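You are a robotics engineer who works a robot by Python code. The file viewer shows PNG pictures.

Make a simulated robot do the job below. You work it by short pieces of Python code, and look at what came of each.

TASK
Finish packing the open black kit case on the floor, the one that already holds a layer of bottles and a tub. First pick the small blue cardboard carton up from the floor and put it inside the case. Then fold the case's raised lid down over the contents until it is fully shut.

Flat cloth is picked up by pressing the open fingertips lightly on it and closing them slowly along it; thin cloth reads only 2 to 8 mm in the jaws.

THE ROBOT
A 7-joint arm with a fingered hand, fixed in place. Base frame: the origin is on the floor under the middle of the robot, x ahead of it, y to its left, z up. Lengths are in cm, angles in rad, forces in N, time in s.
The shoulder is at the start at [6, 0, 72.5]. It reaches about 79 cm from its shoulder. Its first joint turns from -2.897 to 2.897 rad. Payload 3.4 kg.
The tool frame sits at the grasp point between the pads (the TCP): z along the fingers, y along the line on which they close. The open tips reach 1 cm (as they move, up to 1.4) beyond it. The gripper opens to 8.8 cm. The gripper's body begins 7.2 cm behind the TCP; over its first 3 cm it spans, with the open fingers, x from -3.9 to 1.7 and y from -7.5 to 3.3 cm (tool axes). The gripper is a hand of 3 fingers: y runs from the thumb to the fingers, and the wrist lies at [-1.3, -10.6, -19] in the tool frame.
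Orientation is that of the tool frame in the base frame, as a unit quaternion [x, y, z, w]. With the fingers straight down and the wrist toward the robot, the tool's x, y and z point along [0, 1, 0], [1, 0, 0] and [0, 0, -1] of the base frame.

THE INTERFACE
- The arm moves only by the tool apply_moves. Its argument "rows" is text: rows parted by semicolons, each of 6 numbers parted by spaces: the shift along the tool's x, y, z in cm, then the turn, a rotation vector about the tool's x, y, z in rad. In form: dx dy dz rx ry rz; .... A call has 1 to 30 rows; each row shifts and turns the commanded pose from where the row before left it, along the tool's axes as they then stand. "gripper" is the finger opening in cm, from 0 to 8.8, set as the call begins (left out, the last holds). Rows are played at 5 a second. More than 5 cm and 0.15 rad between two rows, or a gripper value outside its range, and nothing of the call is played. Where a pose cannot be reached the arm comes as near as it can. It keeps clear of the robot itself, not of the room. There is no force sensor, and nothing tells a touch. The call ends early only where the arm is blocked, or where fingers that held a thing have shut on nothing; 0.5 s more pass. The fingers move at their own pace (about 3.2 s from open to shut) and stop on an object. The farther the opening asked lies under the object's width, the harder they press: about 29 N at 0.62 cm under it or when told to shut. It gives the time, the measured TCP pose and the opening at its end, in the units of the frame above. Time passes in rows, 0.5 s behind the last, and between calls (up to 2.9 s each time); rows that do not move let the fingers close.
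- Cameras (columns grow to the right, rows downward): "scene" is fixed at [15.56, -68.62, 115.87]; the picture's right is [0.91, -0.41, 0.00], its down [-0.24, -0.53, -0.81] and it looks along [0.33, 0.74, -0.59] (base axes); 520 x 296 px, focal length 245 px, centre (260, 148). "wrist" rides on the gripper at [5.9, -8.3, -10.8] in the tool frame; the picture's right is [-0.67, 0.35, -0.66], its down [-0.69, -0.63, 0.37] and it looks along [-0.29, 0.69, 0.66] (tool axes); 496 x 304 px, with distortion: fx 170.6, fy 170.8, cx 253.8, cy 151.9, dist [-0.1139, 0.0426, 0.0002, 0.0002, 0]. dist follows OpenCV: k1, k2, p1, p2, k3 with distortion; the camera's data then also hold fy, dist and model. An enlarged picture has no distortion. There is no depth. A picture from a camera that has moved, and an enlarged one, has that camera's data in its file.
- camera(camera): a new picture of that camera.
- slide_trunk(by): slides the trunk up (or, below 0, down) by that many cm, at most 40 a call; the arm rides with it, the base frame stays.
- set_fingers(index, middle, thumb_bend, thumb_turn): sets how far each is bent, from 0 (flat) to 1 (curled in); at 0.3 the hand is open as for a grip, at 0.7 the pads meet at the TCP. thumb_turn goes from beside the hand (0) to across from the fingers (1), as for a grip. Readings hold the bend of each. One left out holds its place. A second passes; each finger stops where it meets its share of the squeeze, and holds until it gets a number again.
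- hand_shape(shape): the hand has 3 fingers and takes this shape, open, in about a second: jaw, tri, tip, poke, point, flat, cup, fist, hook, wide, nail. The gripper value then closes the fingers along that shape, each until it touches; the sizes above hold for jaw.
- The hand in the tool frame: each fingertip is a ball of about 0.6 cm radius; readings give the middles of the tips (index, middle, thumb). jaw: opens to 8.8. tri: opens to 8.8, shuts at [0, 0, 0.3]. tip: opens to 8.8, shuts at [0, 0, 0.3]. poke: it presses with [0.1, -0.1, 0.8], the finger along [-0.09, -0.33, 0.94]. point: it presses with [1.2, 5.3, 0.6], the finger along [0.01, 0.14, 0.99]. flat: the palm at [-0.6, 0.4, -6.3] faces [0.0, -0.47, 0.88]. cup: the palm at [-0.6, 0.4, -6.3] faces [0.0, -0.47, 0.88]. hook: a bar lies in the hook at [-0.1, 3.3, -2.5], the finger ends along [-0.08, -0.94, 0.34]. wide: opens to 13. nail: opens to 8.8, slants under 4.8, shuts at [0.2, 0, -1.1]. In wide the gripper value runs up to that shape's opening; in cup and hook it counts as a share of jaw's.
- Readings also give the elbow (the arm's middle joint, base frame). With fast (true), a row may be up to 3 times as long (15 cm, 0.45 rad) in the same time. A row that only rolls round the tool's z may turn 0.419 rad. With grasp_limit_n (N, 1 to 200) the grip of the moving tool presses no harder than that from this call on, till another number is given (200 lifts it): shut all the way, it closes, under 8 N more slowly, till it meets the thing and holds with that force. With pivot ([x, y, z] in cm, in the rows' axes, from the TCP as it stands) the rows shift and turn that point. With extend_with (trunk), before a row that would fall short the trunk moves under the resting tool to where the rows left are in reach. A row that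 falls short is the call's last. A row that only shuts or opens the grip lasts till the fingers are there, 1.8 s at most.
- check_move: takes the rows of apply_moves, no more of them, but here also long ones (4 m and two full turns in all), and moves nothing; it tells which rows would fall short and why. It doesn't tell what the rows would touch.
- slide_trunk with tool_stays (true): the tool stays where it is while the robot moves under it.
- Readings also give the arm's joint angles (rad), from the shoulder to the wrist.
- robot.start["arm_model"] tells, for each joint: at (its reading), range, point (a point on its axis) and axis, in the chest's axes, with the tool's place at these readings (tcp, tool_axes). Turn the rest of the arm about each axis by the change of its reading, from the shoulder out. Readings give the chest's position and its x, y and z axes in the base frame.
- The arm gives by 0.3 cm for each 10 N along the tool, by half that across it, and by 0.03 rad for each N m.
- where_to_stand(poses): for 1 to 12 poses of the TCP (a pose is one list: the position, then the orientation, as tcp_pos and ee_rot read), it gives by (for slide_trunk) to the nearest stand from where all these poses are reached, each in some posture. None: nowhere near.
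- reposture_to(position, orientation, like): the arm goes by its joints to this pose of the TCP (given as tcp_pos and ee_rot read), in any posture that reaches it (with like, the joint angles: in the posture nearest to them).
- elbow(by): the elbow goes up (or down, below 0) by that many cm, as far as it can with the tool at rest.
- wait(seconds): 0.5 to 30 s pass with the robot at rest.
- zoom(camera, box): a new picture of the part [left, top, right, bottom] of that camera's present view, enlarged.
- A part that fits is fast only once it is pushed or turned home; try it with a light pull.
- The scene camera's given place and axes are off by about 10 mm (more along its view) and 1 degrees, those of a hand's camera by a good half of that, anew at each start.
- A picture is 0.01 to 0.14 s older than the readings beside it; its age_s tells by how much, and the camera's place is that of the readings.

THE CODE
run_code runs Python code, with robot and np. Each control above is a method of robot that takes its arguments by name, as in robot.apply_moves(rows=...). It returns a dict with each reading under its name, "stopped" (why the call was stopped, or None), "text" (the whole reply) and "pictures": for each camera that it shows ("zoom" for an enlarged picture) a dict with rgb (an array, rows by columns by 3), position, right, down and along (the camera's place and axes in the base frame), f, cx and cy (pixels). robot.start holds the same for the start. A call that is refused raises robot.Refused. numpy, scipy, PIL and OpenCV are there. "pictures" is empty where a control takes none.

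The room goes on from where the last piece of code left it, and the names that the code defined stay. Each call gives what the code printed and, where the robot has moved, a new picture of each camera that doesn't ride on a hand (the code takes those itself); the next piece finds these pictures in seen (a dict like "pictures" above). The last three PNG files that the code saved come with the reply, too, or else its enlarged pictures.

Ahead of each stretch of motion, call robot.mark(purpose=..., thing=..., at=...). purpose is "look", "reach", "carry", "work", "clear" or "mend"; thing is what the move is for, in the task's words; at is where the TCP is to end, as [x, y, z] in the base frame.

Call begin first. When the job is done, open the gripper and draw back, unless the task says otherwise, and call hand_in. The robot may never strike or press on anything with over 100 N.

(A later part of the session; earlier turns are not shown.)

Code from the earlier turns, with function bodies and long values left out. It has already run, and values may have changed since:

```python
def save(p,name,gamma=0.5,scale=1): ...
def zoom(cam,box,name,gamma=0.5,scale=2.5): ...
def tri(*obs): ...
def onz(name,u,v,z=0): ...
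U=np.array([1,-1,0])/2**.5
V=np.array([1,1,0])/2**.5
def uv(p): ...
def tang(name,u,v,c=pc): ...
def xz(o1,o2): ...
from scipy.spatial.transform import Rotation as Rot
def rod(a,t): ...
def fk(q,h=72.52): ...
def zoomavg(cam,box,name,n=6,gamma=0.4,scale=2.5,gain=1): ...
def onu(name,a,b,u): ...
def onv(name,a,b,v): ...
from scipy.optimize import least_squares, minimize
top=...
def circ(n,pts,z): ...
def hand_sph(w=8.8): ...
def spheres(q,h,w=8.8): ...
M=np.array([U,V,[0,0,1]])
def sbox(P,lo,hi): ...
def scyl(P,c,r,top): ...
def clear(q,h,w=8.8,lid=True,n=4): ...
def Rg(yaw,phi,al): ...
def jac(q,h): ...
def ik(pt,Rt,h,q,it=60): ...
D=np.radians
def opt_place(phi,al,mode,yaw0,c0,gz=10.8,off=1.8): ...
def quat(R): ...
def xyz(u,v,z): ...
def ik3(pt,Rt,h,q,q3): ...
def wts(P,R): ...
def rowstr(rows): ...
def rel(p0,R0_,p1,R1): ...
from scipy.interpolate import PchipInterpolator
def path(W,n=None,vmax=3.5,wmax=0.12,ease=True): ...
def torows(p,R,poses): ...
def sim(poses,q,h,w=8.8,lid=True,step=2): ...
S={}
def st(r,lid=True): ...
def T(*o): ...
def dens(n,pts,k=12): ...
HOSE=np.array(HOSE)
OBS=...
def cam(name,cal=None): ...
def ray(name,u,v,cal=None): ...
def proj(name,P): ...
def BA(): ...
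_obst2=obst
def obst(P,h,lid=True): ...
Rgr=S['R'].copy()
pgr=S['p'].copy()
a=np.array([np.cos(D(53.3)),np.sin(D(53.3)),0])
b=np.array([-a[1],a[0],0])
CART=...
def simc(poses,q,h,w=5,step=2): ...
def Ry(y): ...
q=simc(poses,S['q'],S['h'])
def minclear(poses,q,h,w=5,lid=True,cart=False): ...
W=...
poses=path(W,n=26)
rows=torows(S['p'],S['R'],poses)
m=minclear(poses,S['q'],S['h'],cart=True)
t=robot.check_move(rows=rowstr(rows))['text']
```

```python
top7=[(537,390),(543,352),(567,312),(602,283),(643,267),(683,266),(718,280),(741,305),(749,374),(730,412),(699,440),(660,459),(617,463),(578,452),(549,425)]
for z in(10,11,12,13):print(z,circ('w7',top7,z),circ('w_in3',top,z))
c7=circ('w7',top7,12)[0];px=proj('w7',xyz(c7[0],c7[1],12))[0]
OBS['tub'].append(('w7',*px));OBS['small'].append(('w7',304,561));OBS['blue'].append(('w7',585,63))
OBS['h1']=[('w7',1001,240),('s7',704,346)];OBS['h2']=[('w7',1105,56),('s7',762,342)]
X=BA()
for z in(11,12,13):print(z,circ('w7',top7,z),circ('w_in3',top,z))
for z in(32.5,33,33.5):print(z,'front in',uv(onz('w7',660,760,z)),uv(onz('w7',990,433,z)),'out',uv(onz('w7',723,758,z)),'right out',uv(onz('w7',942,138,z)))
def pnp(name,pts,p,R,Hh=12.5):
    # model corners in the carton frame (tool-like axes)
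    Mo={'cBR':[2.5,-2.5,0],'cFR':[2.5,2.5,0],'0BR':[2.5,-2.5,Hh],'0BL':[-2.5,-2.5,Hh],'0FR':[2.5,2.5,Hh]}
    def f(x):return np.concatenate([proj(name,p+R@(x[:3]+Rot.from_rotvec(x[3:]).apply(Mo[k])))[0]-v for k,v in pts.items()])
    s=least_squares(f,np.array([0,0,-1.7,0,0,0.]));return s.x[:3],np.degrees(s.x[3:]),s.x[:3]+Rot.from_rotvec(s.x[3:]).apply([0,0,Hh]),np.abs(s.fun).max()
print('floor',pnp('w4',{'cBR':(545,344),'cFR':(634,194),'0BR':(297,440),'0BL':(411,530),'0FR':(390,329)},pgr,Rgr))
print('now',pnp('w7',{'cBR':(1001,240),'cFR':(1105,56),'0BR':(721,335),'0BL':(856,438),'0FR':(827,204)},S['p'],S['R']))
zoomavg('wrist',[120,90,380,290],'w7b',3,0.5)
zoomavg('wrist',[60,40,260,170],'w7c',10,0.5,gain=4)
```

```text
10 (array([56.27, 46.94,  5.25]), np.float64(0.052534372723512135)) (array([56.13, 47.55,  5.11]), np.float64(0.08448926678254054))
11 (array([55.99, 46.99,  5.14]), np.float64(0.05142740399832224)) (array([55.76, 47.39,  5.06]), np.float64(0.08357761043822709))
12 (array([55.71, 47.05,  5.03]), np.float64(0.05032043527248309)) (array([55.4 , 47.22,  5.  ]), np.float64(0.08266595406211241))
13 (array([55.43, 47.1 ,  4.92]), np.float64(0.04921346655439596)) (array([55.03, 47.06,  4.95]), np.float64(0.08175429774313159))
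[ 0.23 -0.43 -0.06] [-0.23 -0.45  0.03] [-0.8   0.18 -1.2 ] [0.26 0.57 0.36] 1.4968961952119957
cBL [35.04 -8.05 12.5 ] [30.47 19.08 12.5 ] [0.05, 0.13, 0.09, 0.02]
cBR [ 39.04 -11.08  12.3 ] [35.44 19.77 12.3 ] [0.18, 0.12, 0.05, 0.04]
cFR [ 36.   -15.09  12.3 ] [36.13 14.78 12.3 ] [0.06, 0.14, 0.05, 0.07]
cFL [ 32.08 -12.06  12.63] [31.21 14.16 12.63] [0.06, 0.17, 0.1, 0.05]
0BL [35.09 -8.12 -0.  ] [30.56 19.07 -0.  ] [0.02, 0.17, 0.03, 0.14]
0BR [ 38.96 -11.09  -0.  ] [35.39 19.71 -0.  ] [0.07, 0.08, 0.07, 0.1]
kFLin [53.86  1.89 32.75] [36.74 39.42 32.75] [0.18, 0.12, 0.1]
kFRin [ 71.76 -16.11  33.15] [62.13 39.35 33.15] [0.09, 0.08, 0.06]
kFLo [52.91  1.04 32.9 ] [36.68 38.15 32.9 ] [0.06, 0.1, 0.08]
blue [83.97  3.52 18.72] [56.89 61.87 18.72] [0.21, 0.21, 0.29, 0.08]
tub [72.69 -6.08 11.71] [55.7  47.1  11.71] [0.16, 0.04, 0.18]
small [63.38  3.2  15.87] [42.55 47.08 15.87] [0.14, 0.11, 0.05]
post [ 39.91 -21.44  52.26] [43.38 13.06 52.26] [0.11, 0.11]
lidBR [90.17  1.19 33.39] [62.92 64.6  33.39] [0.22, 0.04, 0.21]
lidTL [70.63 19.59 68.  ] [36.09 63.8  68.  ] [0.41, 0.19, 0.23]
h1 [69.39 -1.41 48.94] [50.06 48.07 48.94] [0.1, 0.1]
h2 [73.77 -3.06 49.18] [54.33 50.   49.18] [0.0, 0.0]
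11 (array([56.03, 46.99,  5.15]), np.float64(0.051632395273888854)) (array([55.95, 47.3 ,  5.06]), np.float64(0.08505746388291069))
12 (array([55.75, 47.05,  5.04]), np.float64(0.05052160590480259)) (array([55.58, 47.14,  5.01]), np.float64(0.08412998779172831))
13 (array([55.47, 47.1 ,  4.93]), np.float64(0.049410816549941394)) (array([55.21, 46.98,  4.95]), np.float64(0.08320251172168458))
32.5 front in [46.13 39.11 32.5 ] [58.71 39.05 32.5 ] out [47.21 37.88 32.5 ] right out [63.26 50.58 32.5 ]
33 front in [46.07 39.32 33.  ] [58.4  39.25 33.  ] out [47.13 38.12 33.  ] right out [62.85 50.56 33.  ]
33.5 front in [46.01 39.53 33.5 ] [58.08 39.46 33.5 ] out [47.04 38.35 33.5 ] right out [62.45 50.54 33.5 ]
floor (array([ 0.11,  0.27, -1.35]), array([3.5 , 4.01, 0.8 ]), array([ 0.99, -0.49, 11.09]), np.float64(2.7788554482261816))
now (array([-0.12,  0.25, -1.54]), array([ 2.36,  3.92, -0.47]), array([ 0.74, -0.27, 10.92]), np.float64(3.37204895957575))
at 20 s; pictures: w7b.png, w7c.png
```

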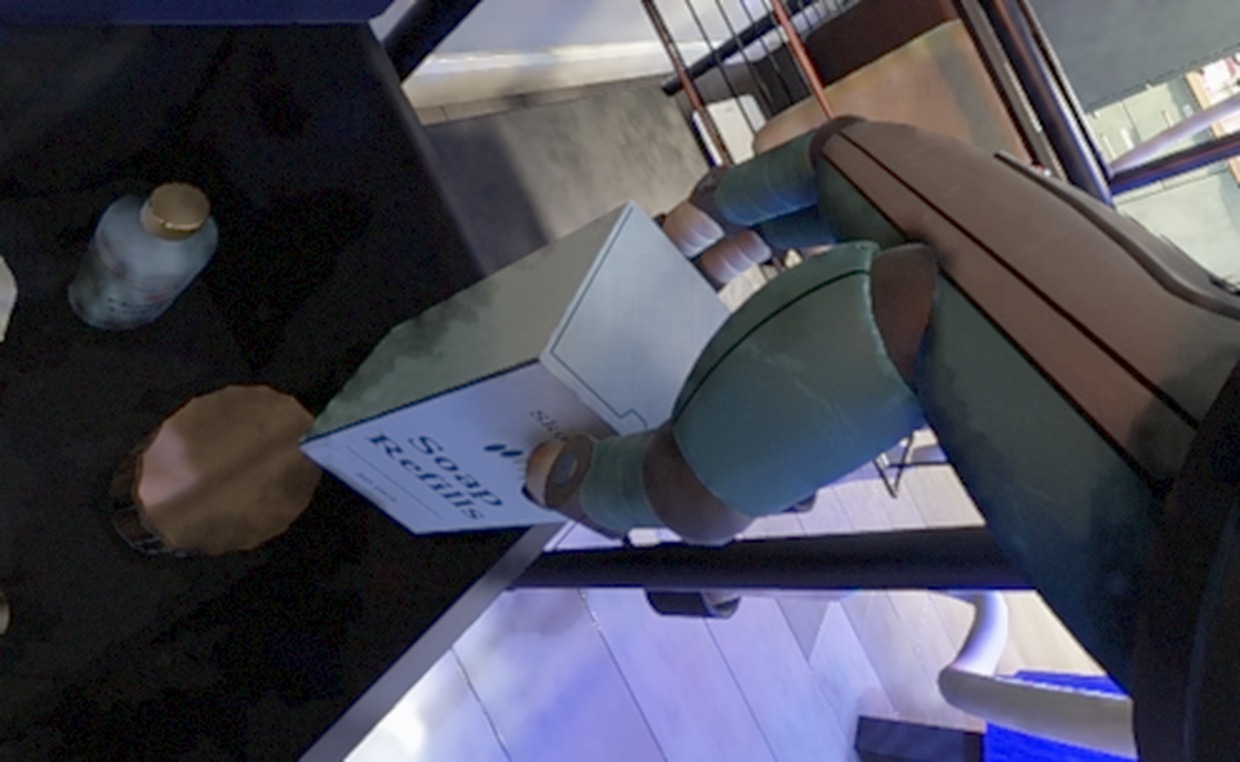

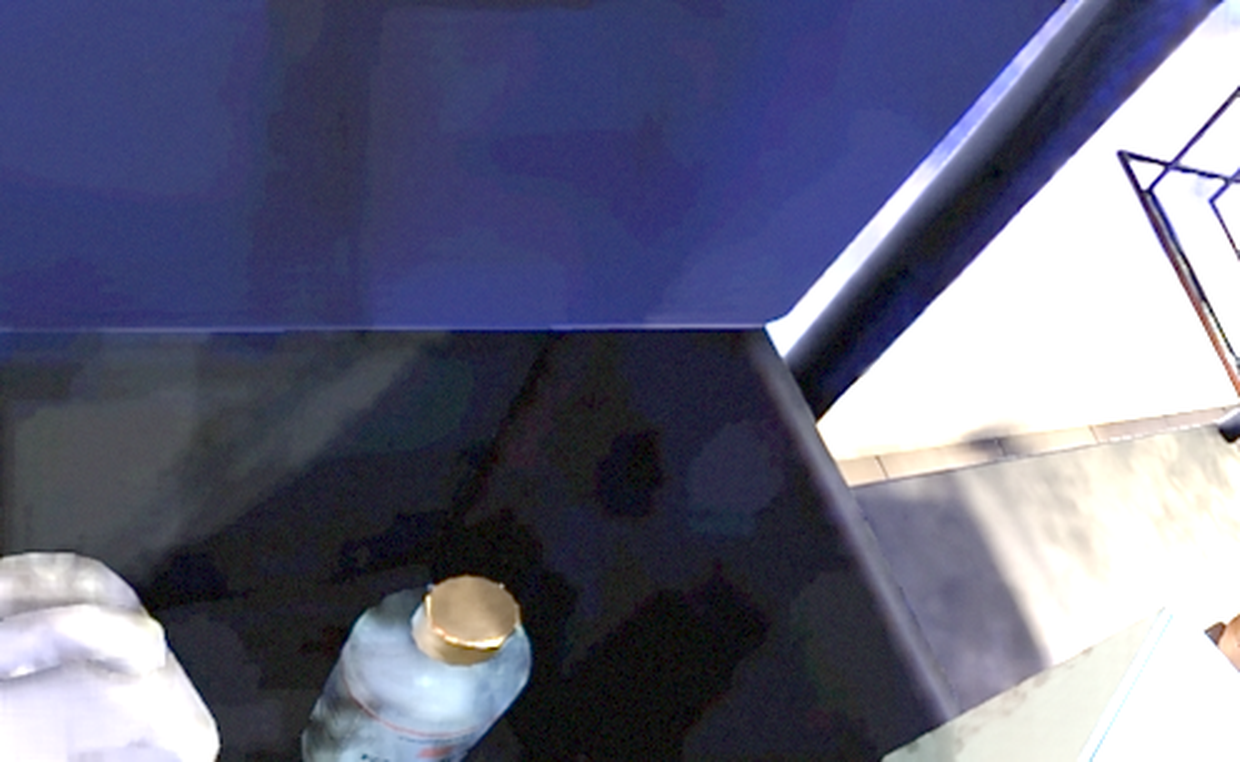

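```python
print('back inner',onu('w7c',555,335,61.9),onu('w7c',445,535,61.9),'lid bottom',onu('w7c',765,327,63),onu('w7c',783,320,63),onu('w7c',1063,3,63))
def obst(P,h,lid=True):
    O=_obst2(P,h,lid);Q=P@M.T
    O['hose']=np.linalg.norm(P[:,None]-HOSE[None],axis=2).min(1)-1.6
    O.update(cF=sbox(Q,[35.6,38.1,-10],[63.1,39.4,33.1]),cL=sbox(Q,[35.5,38.1,-10],[36.8,69,33.1]),cR=sbox(Q,[61.8,38.1,-10],[63.1,69,33.1]),tub=scyl(Q,[55.7,47.1],5.1,12))
    return O
PL=xyz(54.4,47.5,22.9)
poses=path([(S['p'],S['R']),(xyz(54.2,47.3,33),Ry(-22)),(PL+[0,0,2.3],Ry(-22))],vmax=2.5);rows=torows(S['p'],S['R'],poses)
q=simc(poses+[(PL,Ry(-22))],S['q'],S['h'])
t=robot.check_move(rows=rowstr(torows(S['p'],S['R'],poses+[(PL-[0,0,.6],Ry(-22))])))['text'];print(t)
m=minclear(poses,S['q'],S['h'])
if m[0]>1.8 and t.startswith('every'):
    st(robot.apply_moves(rows=rowstr(rows)))
    w=robot.camera(camera='wrist')['pictures']['wrist'];save(w,'w.png',0.5,3)
    zoomavg('wrist',[90,120,290,270],'w8',8,0.5,gain=2)
    zoomavg('scene',[230,130,370,230],'s8',4,0.5,gain=1.5)
```

```text
back inner [61.9  70.24 23.56] [61.9  70.11  6.15] lid bottom [63.   64.55 33.23] [63.   64.21 34.17] [63.   63.79 47.77]
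0 [70.82 -4.75 46.39] [ 0.17  0.95  0.38  0.79 -0.78  0.88  0.66] 0.01 [(3.2, 'bin', 35), (7.3, 'trol2', 10), (12.1, 'lid', 20)] (5.0, 'cF')
2 [71.17 -4.81 42.32] [ 0.16  0.99  0.35  0.83 -0.81  0.8   0.72] 0.0 [(3.3, 'bin', 35), (7.0, 'trol2', 10), (9.7, 'cR', 6)] (4.5, 'cF')
4 [71.53 -4.86 37.43] [ 0.15  1.07  0.31  0.85 -0.84  0.71  0.78] 0.0 [(3.3, 'bin', 34), (5.5, 'cR', 6), (6.7, 'trol2', 10)] (4.5, 'cR')
6 [71.79 -4.88 32.54] [ 0.13  1.17  0.27  0.82 -0.88  0.64  0.84] 0.0 [(3.2, 'bin', 34), (3.3, 'cR', 10), (5.9, 'cF', 0)] (4.3, 'cR')
8 [71.99 -4.88 27.65] [ 0.11  1.29  0.24  0.75 -0.9   0.59  0.88] 0.0 [(2.2, 'cR', 10), (3.1, 'bin', 34), (4.3, 'cF', 17)] (4.2, 'cR')
10 [72.05 -4.88 25.2 ] [ 0.1   1.37  0.23  0.69 -0.91  0.57  0.89] 0.0 [(2.2, 'cR', 10), (3.0, 'cF', 17), (3.1, 'bin', 34)] (2.4, 'tub')
11 [72.05 -4.88 22.9 ] [ 0.09  1.45  0.23  0.62 -0.91  0.56  0.89] 0.0 [(2.2, 'cR', 10), (2.3, 'cF', 18), (3.0, 'bin', 34)] (0.1, 'tub')
every row is in reach
fingertips at the last pose, as now bent (base frame): [[74.5, -5.5, 22.1], [74.1, -6.8, 22.2], [69.2, -3.9, 21.9]]
clock: 22.8
tcp_pos: [71.93, -5.01, 25.3]
ee_rot: [0.828, 0.56, -0.012, 0.041]
width: 3.96
shape: jaw
bend: [0.52, 0.52, 0.55, 1.0]
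fingertips: [[0.48, 2.53, 0.35], [-0.92, 2.58, 0.25], [0.0, -2.95, 0.22]]
joint angles: [0.084, 1.354, 0.187, 0.712, -0.859, 0.548, 0.885]
elbow: [31.9, -1.81, 55.29]
joints allow a turn about the tool's z of: [0.175, -0.698]
trunk travel left (down, up): [-0.1, 58.9]
chest position: [-0.16, -0.05, 52.73]
chest axes: [[1.0, 0.0, -0.0004], [0.0, 1.0, -0.0005], [0.0004, 0.0005, 1.0]]
uv [54.4  47.32 25.3 ] clear [(2.4, 'cR', 10), (2.9, 'cF', 17), (3.1, 'bin', 34), (4.5, 'cL', 21)] fk err [ 0.05  0.13 -0.12]
at 23 s; pictures: scene, w.png, w8.png, s8.png
```

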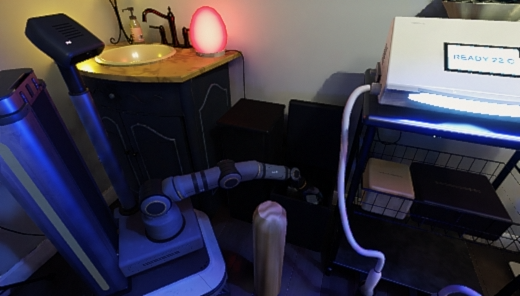

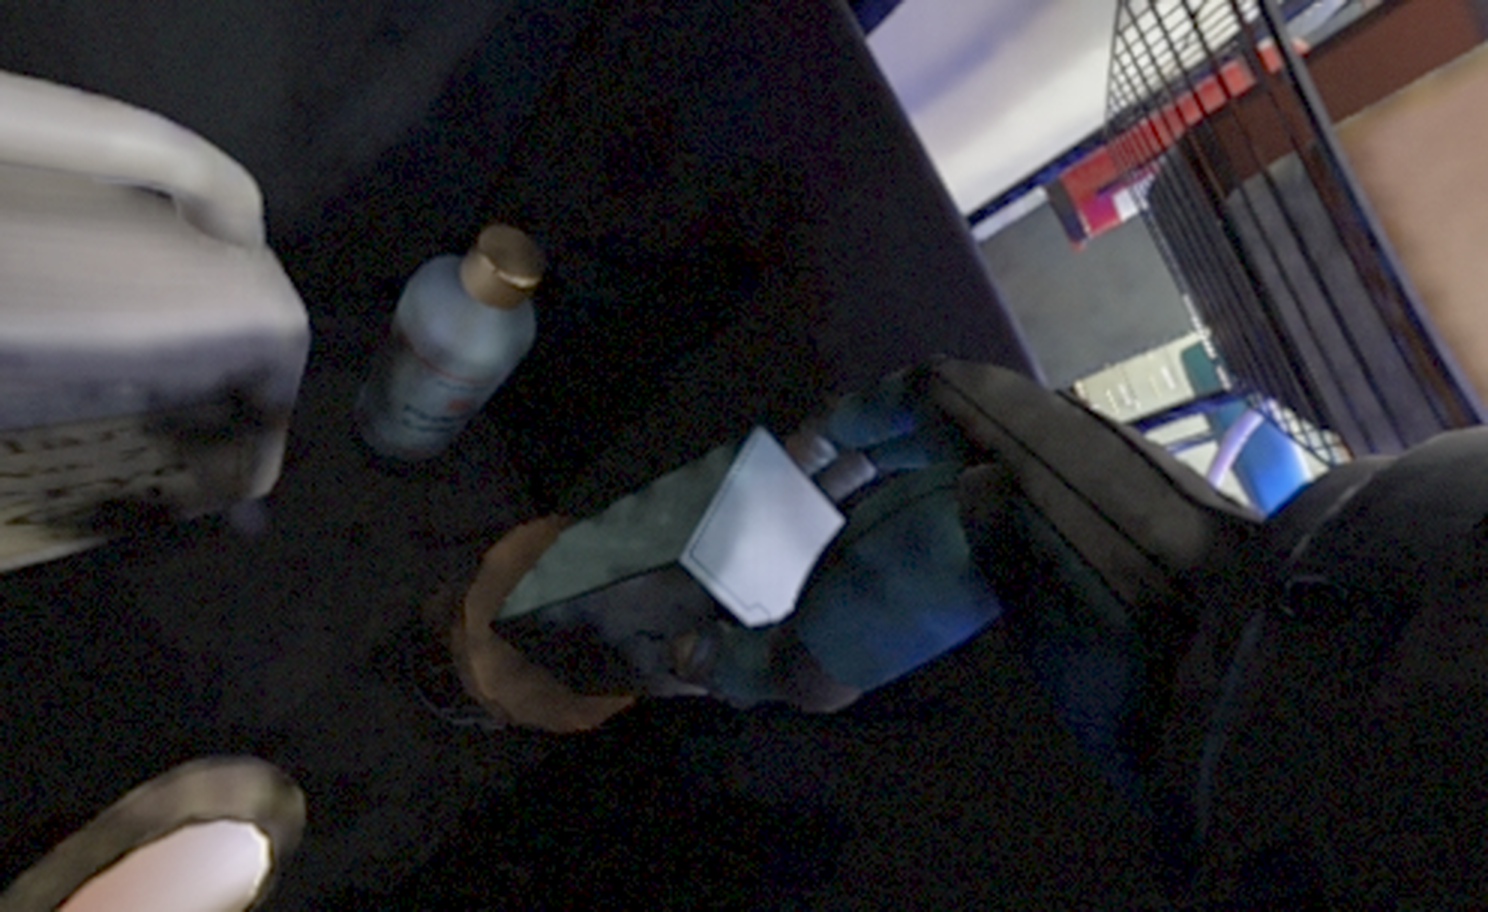

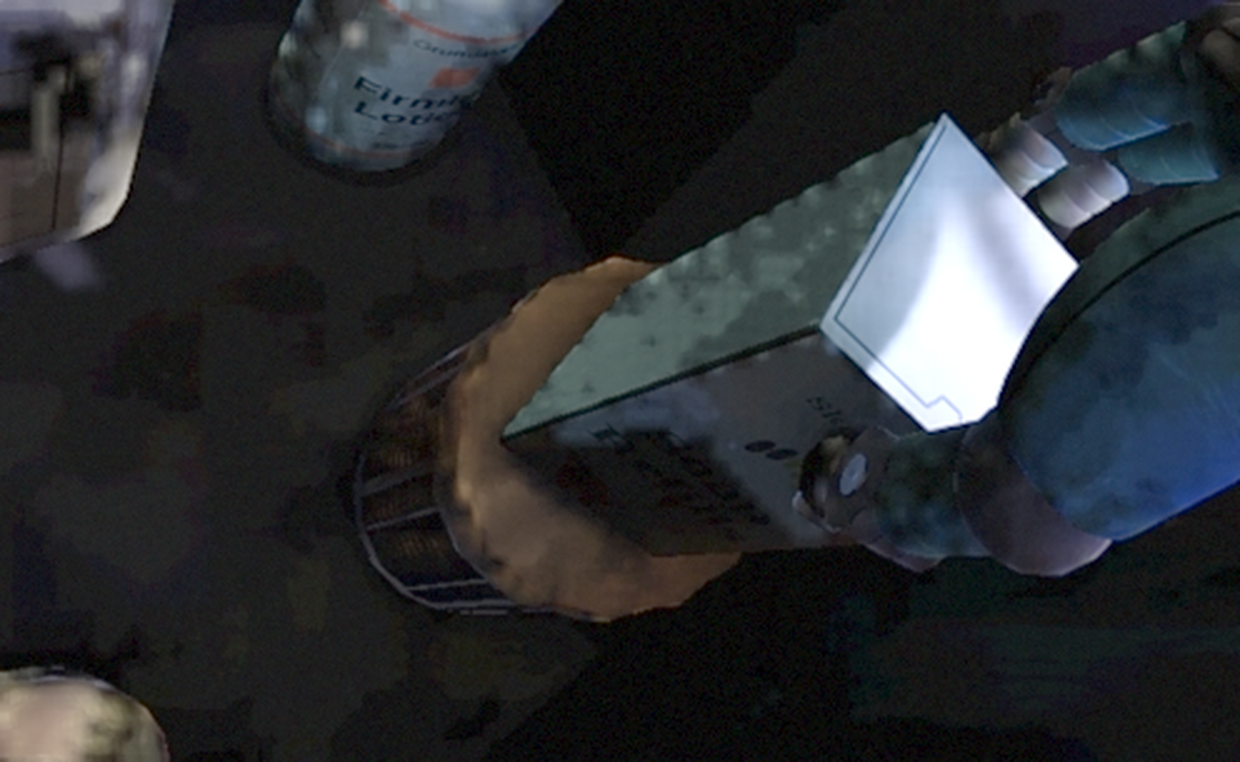

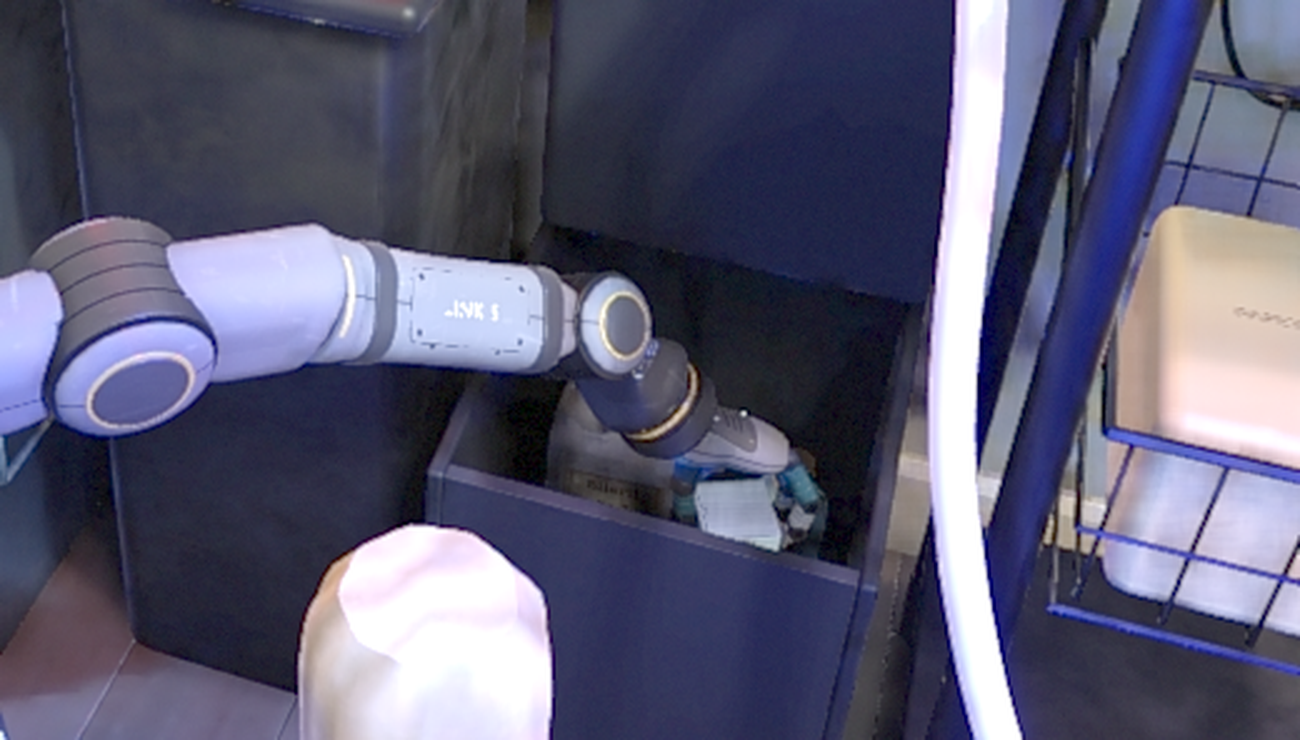

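```python
top8=[(660,264),(615,256),(552,282),(497,335),(460,405),(455,485),(483,555),(535,603),(605,621),(678,605),(740,560)]
for z in(11,11.5,12,12.5,13):print(z,circ('w8',top8,z),circ('w7',top7,z)[0])
print('carton bottom',uv(S['p']+S['R']@[.74,-.27,10.85]))
print(pnp('w8',{'cBR':(820,326),'cFR':(945,113),'0BR':(501,438),'0BL':(652,555)},S['p'],S['R']))
bot8=[(385,410),(360,465),(357,525),(377,572),(415,602),(465,614)]
for z in(1,1.5,2):print(z,circ('w8',bot8,z))
```

```text
11 (array([56.23, 46.98,  5.24]), np.float64(0.1496375091525861)) [56.03 46.99  5.15]
11.5 (array([55.98, 47.05,  5.14]), np.float64(0.14658038841970455)) [55.89 47.02  5.09]
12 (array([55.73, 47.11,  5.03]), np.float64(0.14352326774455015)) [55.75 47.05  5.04]
12.5 (array([55.48, 47.18,  4.92]), np.float64(0.14046614697968973)) [55.61 47.07  4.98]
13 (array([55.23, 47.25,  4.81]), np.float64(0.13740902625070728)) [55.47 47.1   4.93]
carton bottom [54.69 47.47 14.43]
(array([ 0.21,  0.14, -1.52]), array([1.65, 3.81, 0.43]), array([ 1.04, -0.22, 10.94]), np.float64(3.913121729324189))
1 (array([55.76, 47.06,  4.74]), np.float64(0.03460766235414692))
1.5 (array([55.59, 47.11,  4.67]), np.float64(0.03410571794971773))
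2 (array([55.42, 47.16,  4.61]), np.float64(0.03360377355191346))
at 23 s; pictures: none, as the robot has not moved
```

```python
PL=xyz(54.55,47.4,22.8)
poses=path([(S['p'],S['R']),(PL,Rg(D(-22),D(4),D(-2.4)))],n=6);rows=torows(S['p'],S['R'],poses)
print(minclear(poses,S['q'],S['h'],6.6))
st(robot.apply_moves(rows=rowstr(rows)))
zoomavg('wrist',[90,120,290,270],'w9',8,0.5,gain=2.5)
```

```text
(1.6, 'cR', 10, 4)
clock: 24.4
tcp_pos: [72.27, -5.1, 23.08]
ee_rot: [0.828, 0.56, -0.018, 0.037]
width: 3.96
shape: jaw
bend: [0.52, 0.52, 0.55, 1.0]
fingertips: [[0.48, 2.53, 0.35], [-0.92, 2.58, 0.25], [0.0, -2.95, 0.22]]
joint angles: [0.079, 1.48, 0.218, 0.543, -0.833, 0.595, 0.808]
elbow: [32.3, -1.48, 51.77]
joints allow a turn about the tool's z of: [0.175, -0.524]
trunk travel left (down, up): [-0.1, 58.9]
chest position: [-0.19, -0.05, 52.74]
chest axes: [[1.0, 0.0, 0.0002], [0.0, 1.0, -0.0005], [-0.0002, 0.0005, 1.0]]
uv [54.71 47.5  23.08] clear [(2.1, 'cR', 10), (2.4, 'cF', 18), (3.2, 'bin', 34), (4.1, 'cL', 21)] fk err [-0.07  0.05 -0.09]
at 24 s; pictures: scene, w9.png
```

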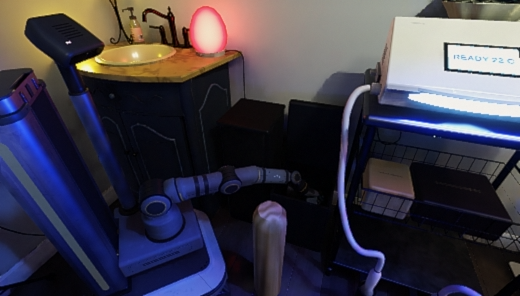

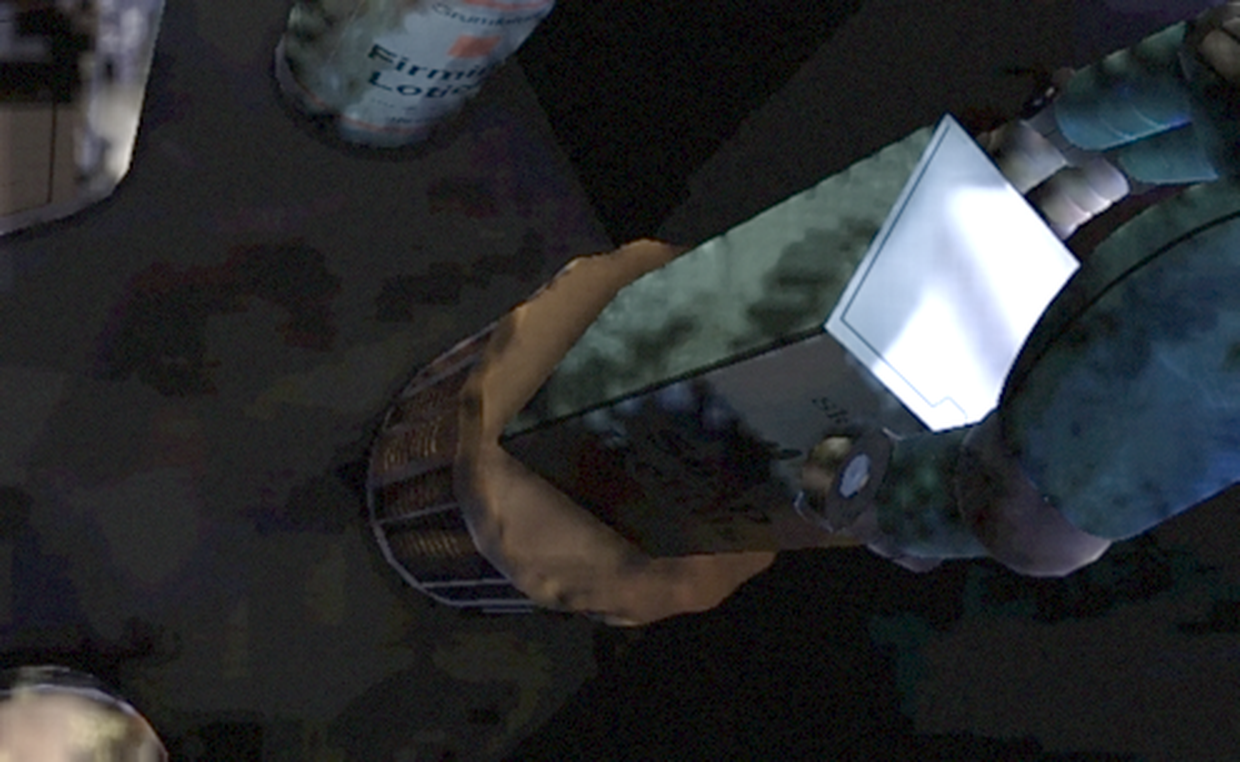

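```python
ZZ=np.array([0,0,1.])
def lidframe(th,hinge=(68.2,37.2)):
    # returns centre of the lid's free edge (u=0), radial and normal directions
    Q=rod(U,D(th));H=xyz(0,*hinge);E=H+Q@(xyz(0,65.3,68.5)-H);Q1=rod(U,D(th+1))
    return E,Q1@ZZ,Q1@V
print(uv(lidframe(89)[0]),uv(lidframe(89)[1]),uv(lidframe(89)[2]))
def lidpose(th,u,phi,al,dep=2.0,hinge=(68.2,37.2),off=0):
    E,er,n=lidframe(th,hinge);B=np.c_[-U,n,-er]
    return E+u*U-dep*er+off*n,B@rod([0,1,0],-D(phi))@rod([1,0,0],D(al))
def best(th,u,phi,al,h,dep=2.0,hinge=(68.2,37.2)):
    p,R=lidpose(th,u,phi,al,dep,hinge);Wp=p+R@[-1.3,-10.6,-19];d=np.linalg.norm(Wp-[5.85,0,h])
    if d>57.0:return None,d,None
    q,e=ik(p,R,h,[.1,.9,.3,.8,0,.6,0]);return clear(q,h,6,False,2),d,q
for th in(0,15,30,45,60,75,84):
  print('th',th)
  for u in(42,46,50):
    s=''
    for phi in(20,35,50):
        for al in(-20,0,20,35):
            rs=[best(th,u,phi,al,h) for h in(53,62,72,80)];rs=[r[0][0] for r in rs if r[0]]
            s+=('%5.1f%-4s'%(max(rs)[0],max(rs)[1][:3]) if rs else '    --   ')
        s+='|'
    print(u,s)
```

```text
[-0.   36.85 34.85] [ 0. -1.  0.] [-0.  0.  1.]
th 0
42   4.5wal     --       --       --   |  3.0bin     --       --       --   |  0.6bin   2.9bin     --       --   |
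46     --       --       --       --   |  4.3bin     --       --       --   |  2.0bin     --       --       --   |
50     --       --       --       --   |    --       --       --       --   |    --       --       --       --   |
th 15
42   0.4bin   4.4bin   7.2bin     --   | -2.0bin   1.8bin   4.8bin     --   | -2.9bin  -1.1bin   1.4bin   2.8bin |
46   3.1bin   5.4bin     --       --   |  1.5bin   2.3bin   4.8bin     --   |  1.1bin  -1.0bin   1.4bin     --   |
50   6.9bin   7.9bin     --       --   |  5.5bin   4.6bin     --       --   |  4.8bin   2.1bin   2.3bin     --   |
th 30
42   1.2bin   0.0bin   1.9bin   4.3bin | -0.1bin  -1.4bin  -0.6bin   1.7bin | -1.4bin  -3.0bin  -3.6bin  -1.4bin |
46   3.9bin   2.3bin   2.9bin   4.8bin |  2.5bin   0.1bin  -0.5bin   1.7bin |  1.5bin  -1.8bin  -3.4bin  -1.4bin |
50   5.5pos   6.0bin   5.8bin   7.2bin |  6.1bin   3.5bin   2.1bin   3.4bin |  5.3bin   2.0bin   0.1bin  -0.3bin |
th 45
42   1.5pos   5.3bin   4.4bin   2.4bin |  3.7bin   3.3bin   1.7bin   0.3bin |  2.2bin   1.4bin  -0.8bin  -2.3bin |
46   0.2pos   5.4pla   5.1bin   3.2bin |  2.2pos   4.3bin   2.4bin   0.3bin |  3.7bin   1.9bin  -0.1bin  -2.3bin |
50   0.1pos   4.4pos   7.5bin   6.1bin |  1.0pos   5.9pos   4.4bin   2.5bin |  3.5pos   4.2bin   1.4bin  -0.5bin |
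th 60
42  -1.3pos  -1.3pos   1.7pos   6.1bin |  1.7pos   3.4pos   4.8bin   4.6bin |  3.5bin   3.3bin   3.2bin   2.3bin |
46  -3.3pos  -3.5pos   0.6pos   5.5pos | -0.4pos   0.4pos   3.1pos   5.4bin |  2.8pos   4.5bin   3.7bin   2.3bin |
50  -6.5pos  -4.6pos   0.3pla   5.1pos | -4.1pos  -2.1pos   1.3pos   6.3pos |  0.2pos   2.7pos   4.5bin   3.0bin |
th 75
42  -2.1pos  -2.0pos  -1.7pos  -0.8pos |  1.8pos   1.6pos   3.7pos   4.5pos |  1.8cL    4.6cF    5.0cF    4.8bin |
46  -4.3pos  -4.4pos  -4.3pos  -3.5pos | -1.6pos  -0.4pos   0.5pos   1.4pos |  0.2cF    2.5pla   5.0cF    4.8bin |
50  -5.5pos  -6.5pos  -6.4pos  -3.7pos | -3.4pos  -2.8pos  -2.1pos  -1.3pos |  0.2cF    1.9cF    3.1pos   4.2pos |
th 84
42   0.2pos  -1.5pos  -1.9pos  -1.6pos | -0.2cF    0.6cF    0.8cF    1.1cF  | -0.2cF   -0.0cF    0.2cF    0.8cF  |
46  -3.8pos  -4.3pos  -4.7pos  -4.3pos |  0.9cF   -0.3pos   0.2pos   0.5pos | -1.2cF   -0.0cF    2.2cF    0.9cF  |
50  -4.9pos  -6.3pos  -6.7pos  -7.0pos | -2.8pos  -2.8pos  -2.4pos  -2.1pos | -1.2cF   -0.0cF    0.2cF    0.9cF  |
at 24 s; pictures: none, as the robot has not moved
```

```python
HG=(68.2,37.2)
def cage(th,u,phi,al,w=8.0,df=2.2,dt=1.6,gap=0.,hinge=None):
    E,er,n=lidframe(th,hinge or HG);R=np.c_[-U,n,-er]@rod([0,1,0],-D(phi))@rod([1,0,0],D(al))
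    t=w/2+.6;F=np.array([[.5,t,.28],[-.92,t,.3]])@R.T;Tm=R@[0,-t,.2]
    nn=2.6+gap-(F@n).min();rr=-np.logaddexp(df+(F@er).max(),dt+Tm@er)
    return E+u*U+nn*n+rr*er,R
def liddist(P,th,hinge=None):
    E,er,n=lidframe(th,hinge or HG);Q=np.c_[P@U,(P-E)@er,(P-E)@n];return sbox(Q,[36.3,-34.5,-1.3],[62.4,-.7,1.3])-.7
TH=np.array([0,15,30,45,60,75,86.]);ths=np.linspace(0,86,19)
qstart=np.array([.05,1.0,.3,.7,-.3,.2,.3])
def traj(x):
    f=PchipInterpolator(TH,x[:21].reshape(7,3));return [cage(t,*f(t)) for t in ths]
def cost(x,show=False):
    h=x[21];q=qstart.copy();r=[]
    for t,(p,R) in zip(ths,traj(x)):
        d=np.linalg.norm(p+R@[-1.3,-10.6,-19]-[5.85,0,h]);q,e=ik3(p,R,h,q,0.15) if d<57.2 else ik(p,R,h,q,10)
        P,rr,_,_=spheres(q,h,8);O=obst(P,h,False)
        c=[((O[k]-rr)[15:]).min() for k in('bin','post','cF','cL','plat','cab','hose','trol')]
        r+=[3*max(0,d-56.2)]+[max(0,5.5-v) for v in c]+[max(0,3.5-(liddist(P,t)-rr)[17:].min())]
        if show:print(round(t),uv(p),q,round(d,1),clear(q,h,8,False,2),(liddist(P,t)-rr)[:5].min().round(1),(liddist(P,t)-rr)[5:17].min().round(1))
    K=x[:21].reshape(7,3)
    r+=list((np.diff(K,axis=0)/[3,25,25]).ravel())+list((np.diff(K,2,axis=0)/[3,15,15]).ravel())+list(np.maximum(0,np.abs(K[:,2])-40)/4)+list(np.maximum(0,41-K[:,0]))+[max(0,-22-K[0,2])/3]
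    return np.array(r)
x0=np.r_[np.array([[42,22,-20],[43,20,5],[45,18,25],[46,18,30],[46,26,36],[44,40,38],[43,45,40.]]).ravel(),76]
s=least_squares(cost,x0,diff_step=1e-2,max_nfev=25);print(s.x[:21].reshape(7,3),s.x[21],s.cost);cost(s.x,True);XL=s.x
```

```text
[[ 42.1   13.25 -17.05]
 [ 43.38   2.63  -2.66]
 [ 44.11  -0.99  10.3 ]
 [ 43.45  11.25  21.66]
 [ 42.33  27.48  30.56]
 [ 41.45  35.01  32.89]
 [ 40.86  34.99  33.28]] 78.94455135173207 2.924946836205367
0 [42.1  63.48 64.99] [-0.04  1.19  0.15  0.69  0.74  0.52 -1.38] 56.2 [(5.3, 'wall', 8), (5.4, 'bin', 20)] 3.5 -0.3
5 [42.57 61.07 64.87] [ 0.02  1.12  0.15  0.82  0.85  0.55 -1.45] 55.3 [(6.0, 'bin', 20), (7.8, 'wall', 8)] 3.7 -0.1
10 [42.99 58.69 64.51] [ 0.07  1.07  0.15  0.91  0.94  0.59 -1.52] 54.5 [(6.3, 'bin', 20), (10.2, 'wall', 6)] 3.7 -0.1
14 [43.33 56.37 63.86] [ 0.12  1.04  0.15  1.    1.03  0.63 -1.61] 53.6 [(6.3, 'bin', 20), (12.5, 'wall', 6)] 3.6 -0.1
19 [43.65 54.15 62.92] [ 0.17  1.02  0.15  1.08  1.1   0.67 -1.7 ] 52.7 [(5.9, 'bin', 20), (12.6, 'hose', 37)] 3.5 -0.1
24 [43.93 52.1  61.67] [ 0.22  1.01  0.15  1.14  1.16  0.7  -1.79] 52.0 [(5.4, 'bin', 20), (11.0, 'hose', 38)] 3.3 -0.1
29 [44.1  50.22 60.19] [ 0.26  1.01  0.15  1.2   1.23  0.73 -1.9 ] 51.2 [(5.2, 'bin', 20), (10.2, 'hose', 38)] 3.1 -0.1
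33 [44.05 48.53 58.52] [ 0.29  1.01  0.15  1.29  1.33  0.72 -2.05] 50.0 [(5.3, 'bin', 20), (10.3, 'hose', 38)] 2.8 -0.1
38 [43.84 47.03 56.7 ] [ 0.31  0.98  0.15  1.42  1.53  0.68 -2.31] 48.0 [(5.5, 'bin', 20), (11.9, 'hose', 38)] 2.5 -0.1
43 [43.56 45.71 54.79] [ 0.33  0.97  0.15  1.55  1.81  0.66 -2.62] 45.8 [(5.7, 'bin', 20), (13.5, 'post', 37)] 2.1 -0.1
48 [43.27 44.54 52.81] [ 0.33  0.99  0.15  1.64  2.07  0.69 -2.9 ] 44.1 [(6.0, 'bin', 20), (11.5, 'post', 37)] 1.7 -0.1
53 [42.91 43.54 50.79] [ 0.32  1.03  0.15  1.72  2.34  0.77 -3.16] 42.7 [(6.2, 'bin', 20), (9.1, 'post', 38)] 1.3 -0.1
57 [42.52 42.64 48.73] [ 0.31  1.09  0.15  1.76  2.54  0.88 -3.33] 41.9 [(5.7, 'bin', 16), (7.0, 'post', 38)] 0.9 -0.1
62 [42.2  41.82 46.61] [ 0.31  1.19  0.15  1.76  2.62  1.02 -3.4 ] 42.0 [(5.4, 'bin', 15), (5.4, 'post', 38)] 0.7 -0.1
67 [41.91 41.14 44.42] [ 0.32  1.3   0.15  1.72  2.67  1.15 -3.42] 42.8 [(5.1, 'post', 38), (5.3, 'bin', 15)] 0.5 -0.1
72 [41.63 40.64 42.17] [ 0.32  1.43  0.15  1.64  2.69  1.26 -3.41] 44.2 [(5.1, 'cF', 0), (5.3, 'bin', 15)] 0.4 -0.1
76 [41.37 40.33 39.87] [ 0.33  1.56  0.15  1.52  2.65  1.34 -3.37] 46.2 [(2.6, 'cF', 0), (3.9, 'cL', 0)] 0.4 -0.1
81 [41.11 40.22 37.55] [ 0.34  1.71  0.15  1.37  2.62  1.4  -3.32] 48.7 [(0.1, 'cF', 0), (2.3, 'cL', 0)] 0.4 -0.1
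86 [40.86 40.29 35.22] [ 0.33  1.87  0.15  1.17  2.59  1.44 -3.24] 51.5 [(-0.8, 'cF', 0), (1.5, 'cL', 1)] 0.3 -0.1
at 24 s; pictures: none, as the robot has not moved
```

```python
robot.mark(purpose='clear',thing='small blue cardboard carton',at=[72.3,-5.1,49.0])
st(robot.apply_moves(rows='0 0 0 0 0 0',gripper=6.7))
zoomavg('wrist',[90,120,290,270],'w10',8,0.5,gain=2.5)
```

```text
clock: 25.6
tcp_pos: [72.18, -5.05, 22.79]
ee_rot: [0.827, 0.56, -0.02, 0.037]
width: 6.74
shape: jaw
bend: [0.4, 0.4, 0.4, 0.99]
fingertips: [[0.52, 3.85, 0.38], [-1.02, 3.92, 0.34], [-0.03, -4.11, 0.24]]
joint angles: [0.077, 1.484, 0.216, 0.543, -0.834, 0.592, 0.812]
elbow: [32.13, -1.38, 52.0]
joints allow a turn about the tool's z of: [0.175, -0.524]
trunk travel left (down, up): [-0.1, 58.9]
chest position: [-0.17, -0.05, 52.72]
chest axes: [[1.0, 0.0, -0.0003], [0.0, 1.0, -0.0005], [0.0003, 0.0005, 1.0]]
uv [54.61 47.47 22.79] clear [(1.6, 'cR', 10), (2.3, 'cF', 18), (3.1, 'bin', 34), (4.0, 'cL', 21)] fk err [-0.03  0.1  -0.06]
at 26 s; pictures: scene, w10.png
```

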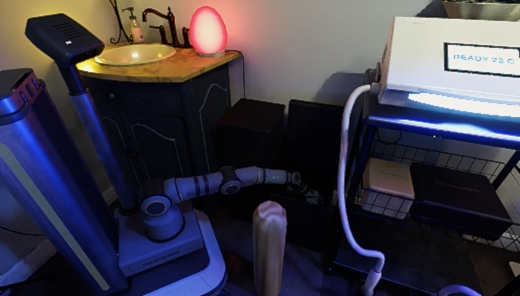

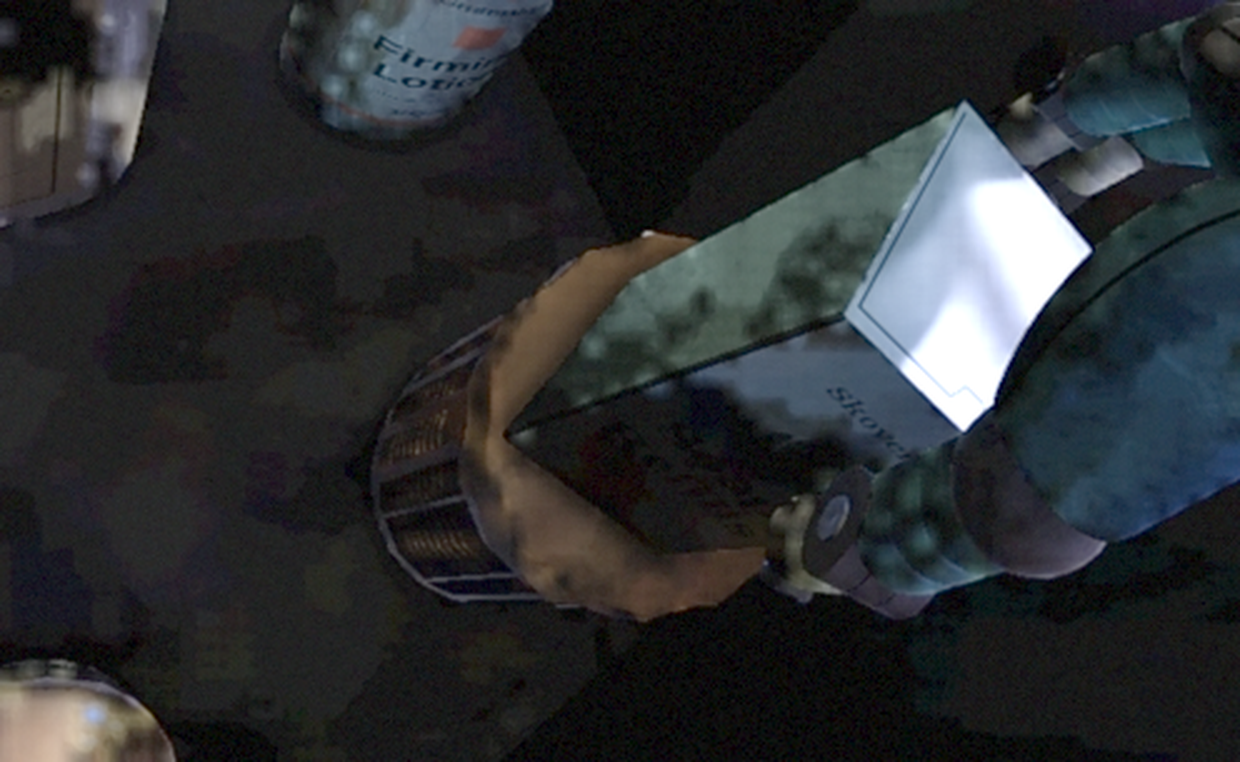

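```python
print(pnp('w10',{'cBR':(844,314),'cFR':(965,99),'0BR':(505,434)},S['p'],S['R']))
st(robot.slide_trunk(by=26))
zoomavg('wrist',[20,130,260,304],'w11',8,0.5,gain=2)
h=S['h']
p0,R0c=cage(0,42.1,15,-17,w=6.7,gap=1.0)
print(uv(p0))
for q3 in(0,.2,.4):
    qq,e=ik3(p0+[0,0,6]-3*V,R0c,h,[0,1,.2,.8,-2.4,-.5,1.7],q3);print(qq,e)
    for s_ in np.linspace(0,1,9):
        q=S['q']+s_*(qq-S['q']);print('  ',uv(fk(q,h)[0]),clear(q,h,6.7,True,3))
```

```text
(array([ 0.2 ,  0.09, -2.1 ]), array([1.82, 3.79, 0.14]), array([ 1.03, -0.31, 10.36]), np.float64(6.821210263296962e-13))
clock: 29.6
tcp_pos: [72.11, -5.16, 48.49]
ee_rot: [0.827, 0.56, -0.02, 0.037]
width: 6.75
shape: jaw
bend: [0.39, 0.39, 0.4, 0.99]
fingertips: [[0.52, 3.85, 0.38], [-1.02, 3.92, 0.34], [-0.03, -4.11, 0.24]]
joint angles: [0.093, 1.489, 0.267, 0.545, -0.897, 0.6, 0.826]
elbow: [31.94, -1.14, 77.45]
trunk travel left (down, up): [-26.1, 32.9]
chest position: [-0.14, 0.05, 78.75]
chest axes: [[1.0, 0.0, -0.0003], [0.0, 1.0, -0.0005], [0.0003, 0.0005, 1.0]]
uv [54.64 47.34 48.49] clear [(5.7, 'bin', 35), (5.8, 'trol2', 10), (11.3, 'lid', 20), (11.6, 'plat', 24)] fk err [-0.03  0.17  0.12]
[42.1  65.1  65.17]
[-0.09  1.    0.    0.81 -2.29 -0.58  1.76] 7.782467885526762e-05
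   [54.5  47.44 48.61] [(5.7, 'bin', 35), (5.8, 'trol2', 10), (11.3, 'lid', 20)]
   [56.55 50.81 53.39] [(4.5, 'trol2', 10), (6.7, 'bin', 35), (8.5, 'lid', 9)]
   [57.06 54.38 58.2 ] [(4.6, 'trol2', 8), (5.0, 'lid', 9), (7.4, 'bin', 21)]
   [56.11 57.79 62.58] [(1.6, 'lid', 9), (6.1, 'trol2', 6), (7.0, 'bin', 21)]
   [53.98 60.69 66.17] [(-1.0, 'lid', 5), (7.0, 'bin', 21), (8.7, 'trol2', 6)]
   [51.05 62.75 68.76] [(1.6, 'lid', 5), (7.1, 'wall', 5), (7.6, 'bin', 21)]
   [47.81 63.75 70.34] [(2.0, 'lid', 0), (5.9, 'wall', 5), (8.6, 'bin', 21)]
   [44.71 63.54 71.05] [(2.5, 'lid', 0), (6.0, 'wall', 5), (9.8, 'bin', 20)]
   [42.1  62.1  71.17] [(3.0, 'lid', 5), (7.3, 'wall', 8), (10.2, 'bin', 0)]
[-0.    1.01  0.2   0.81 -2.53 -0.54  1.85] 0.0012557896089554425
   [54.5  47.44 48.61] [(5.7, 'bin', 35), (5.8, 'trol2', 10), (11.3, 'lid', 20)]
   [56.69 50.69 53.46] [(4.3, 'trol2', 10), (6.9, 'bin', 35), (8.7, 'lid', 9)]
   [57.32 54.2  58.35] [(4.4, 'trol2', 8), (5.2, 'lid', 9), (7.7, 'bin', 21)]
   [56.42 57.6  62.81] [(1.8, 'lid', 9), (5.7, 'trol2', 6), (7.4, 'bin', 21)]
   [54.27 60.52 66.45] [(-0.6, 'lid', 5), (7.5, 'bin', 21), (8.4, 'trol2', 6)]
   [51.27 62.62 69.06] [(2.0, 'lid', 5), (7.3, 'wall', 5), (8.0, 'bin', 21)]
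   [47.92 63.67 70.59] [(2.0, 'lid', 0), (6.1, 'wall', 5), (8.9, 'bin', 21)]
   [44.72 63.5  71.19] [(2.6, 'lid', 0), (6.1, 'wall', 5), (10.0, 'bin', 20)]
   [42.1  62.1  71.17] [(3.0, 'lid', 5), (7.3, 'wall', 8), (10.2, 'bin', 0)]
[ 0.08  1.03  0.4   0.81 -2.78 -0.51  1.96] 0.0019068902119356605
   [54.5  47.44 48.61] [(5.7, 'bin', 35), (5.8, 'trol2', 10), (11.3, 'lid', 20)]
   [56.82 50.59 53.45] [(4.2, 'trol2', 10), (6.9, 'bin', 35), (8.8, 'lid', 9)]
   [57.52 54.07 58.36] [(4.1, 'trol2', 10), (5.4, 'lid', 9), (7.9, 'bin', 21)]
   [56.64 57.49 62.85] [(2.0, 'lid', 9), (5.5, 'trol2', 6), (7.6, 'bin', 21)]
   [54.42 60.45 66.53] [(-0.5, 'lid', 5), (7.7, 'bin', 21), (8.2, 'trol2', 6)]
   [51.31 62.59 69.15] [(2.1, 'lid', 5), (7.3, 'wall', 5), (8.2, 'bin', 21)]
   [47.86 63.65 70.67] [(2.0, 'lid', 0), (6.1, 'wall', 5), (9.1, 'bin', 21)]
   [44.63 63.49 71.23] [(2.6, 'lid', 0), (6.1, 'wall', 5), (10.1, 'bin', 20)]
   [42.1  62.1  71.17] [(3.0, 'lid', 5), (7.3, 'wall', 8), (10.2, 'bin', 0)]
at 30 s; pictures: scene, w11.png
```

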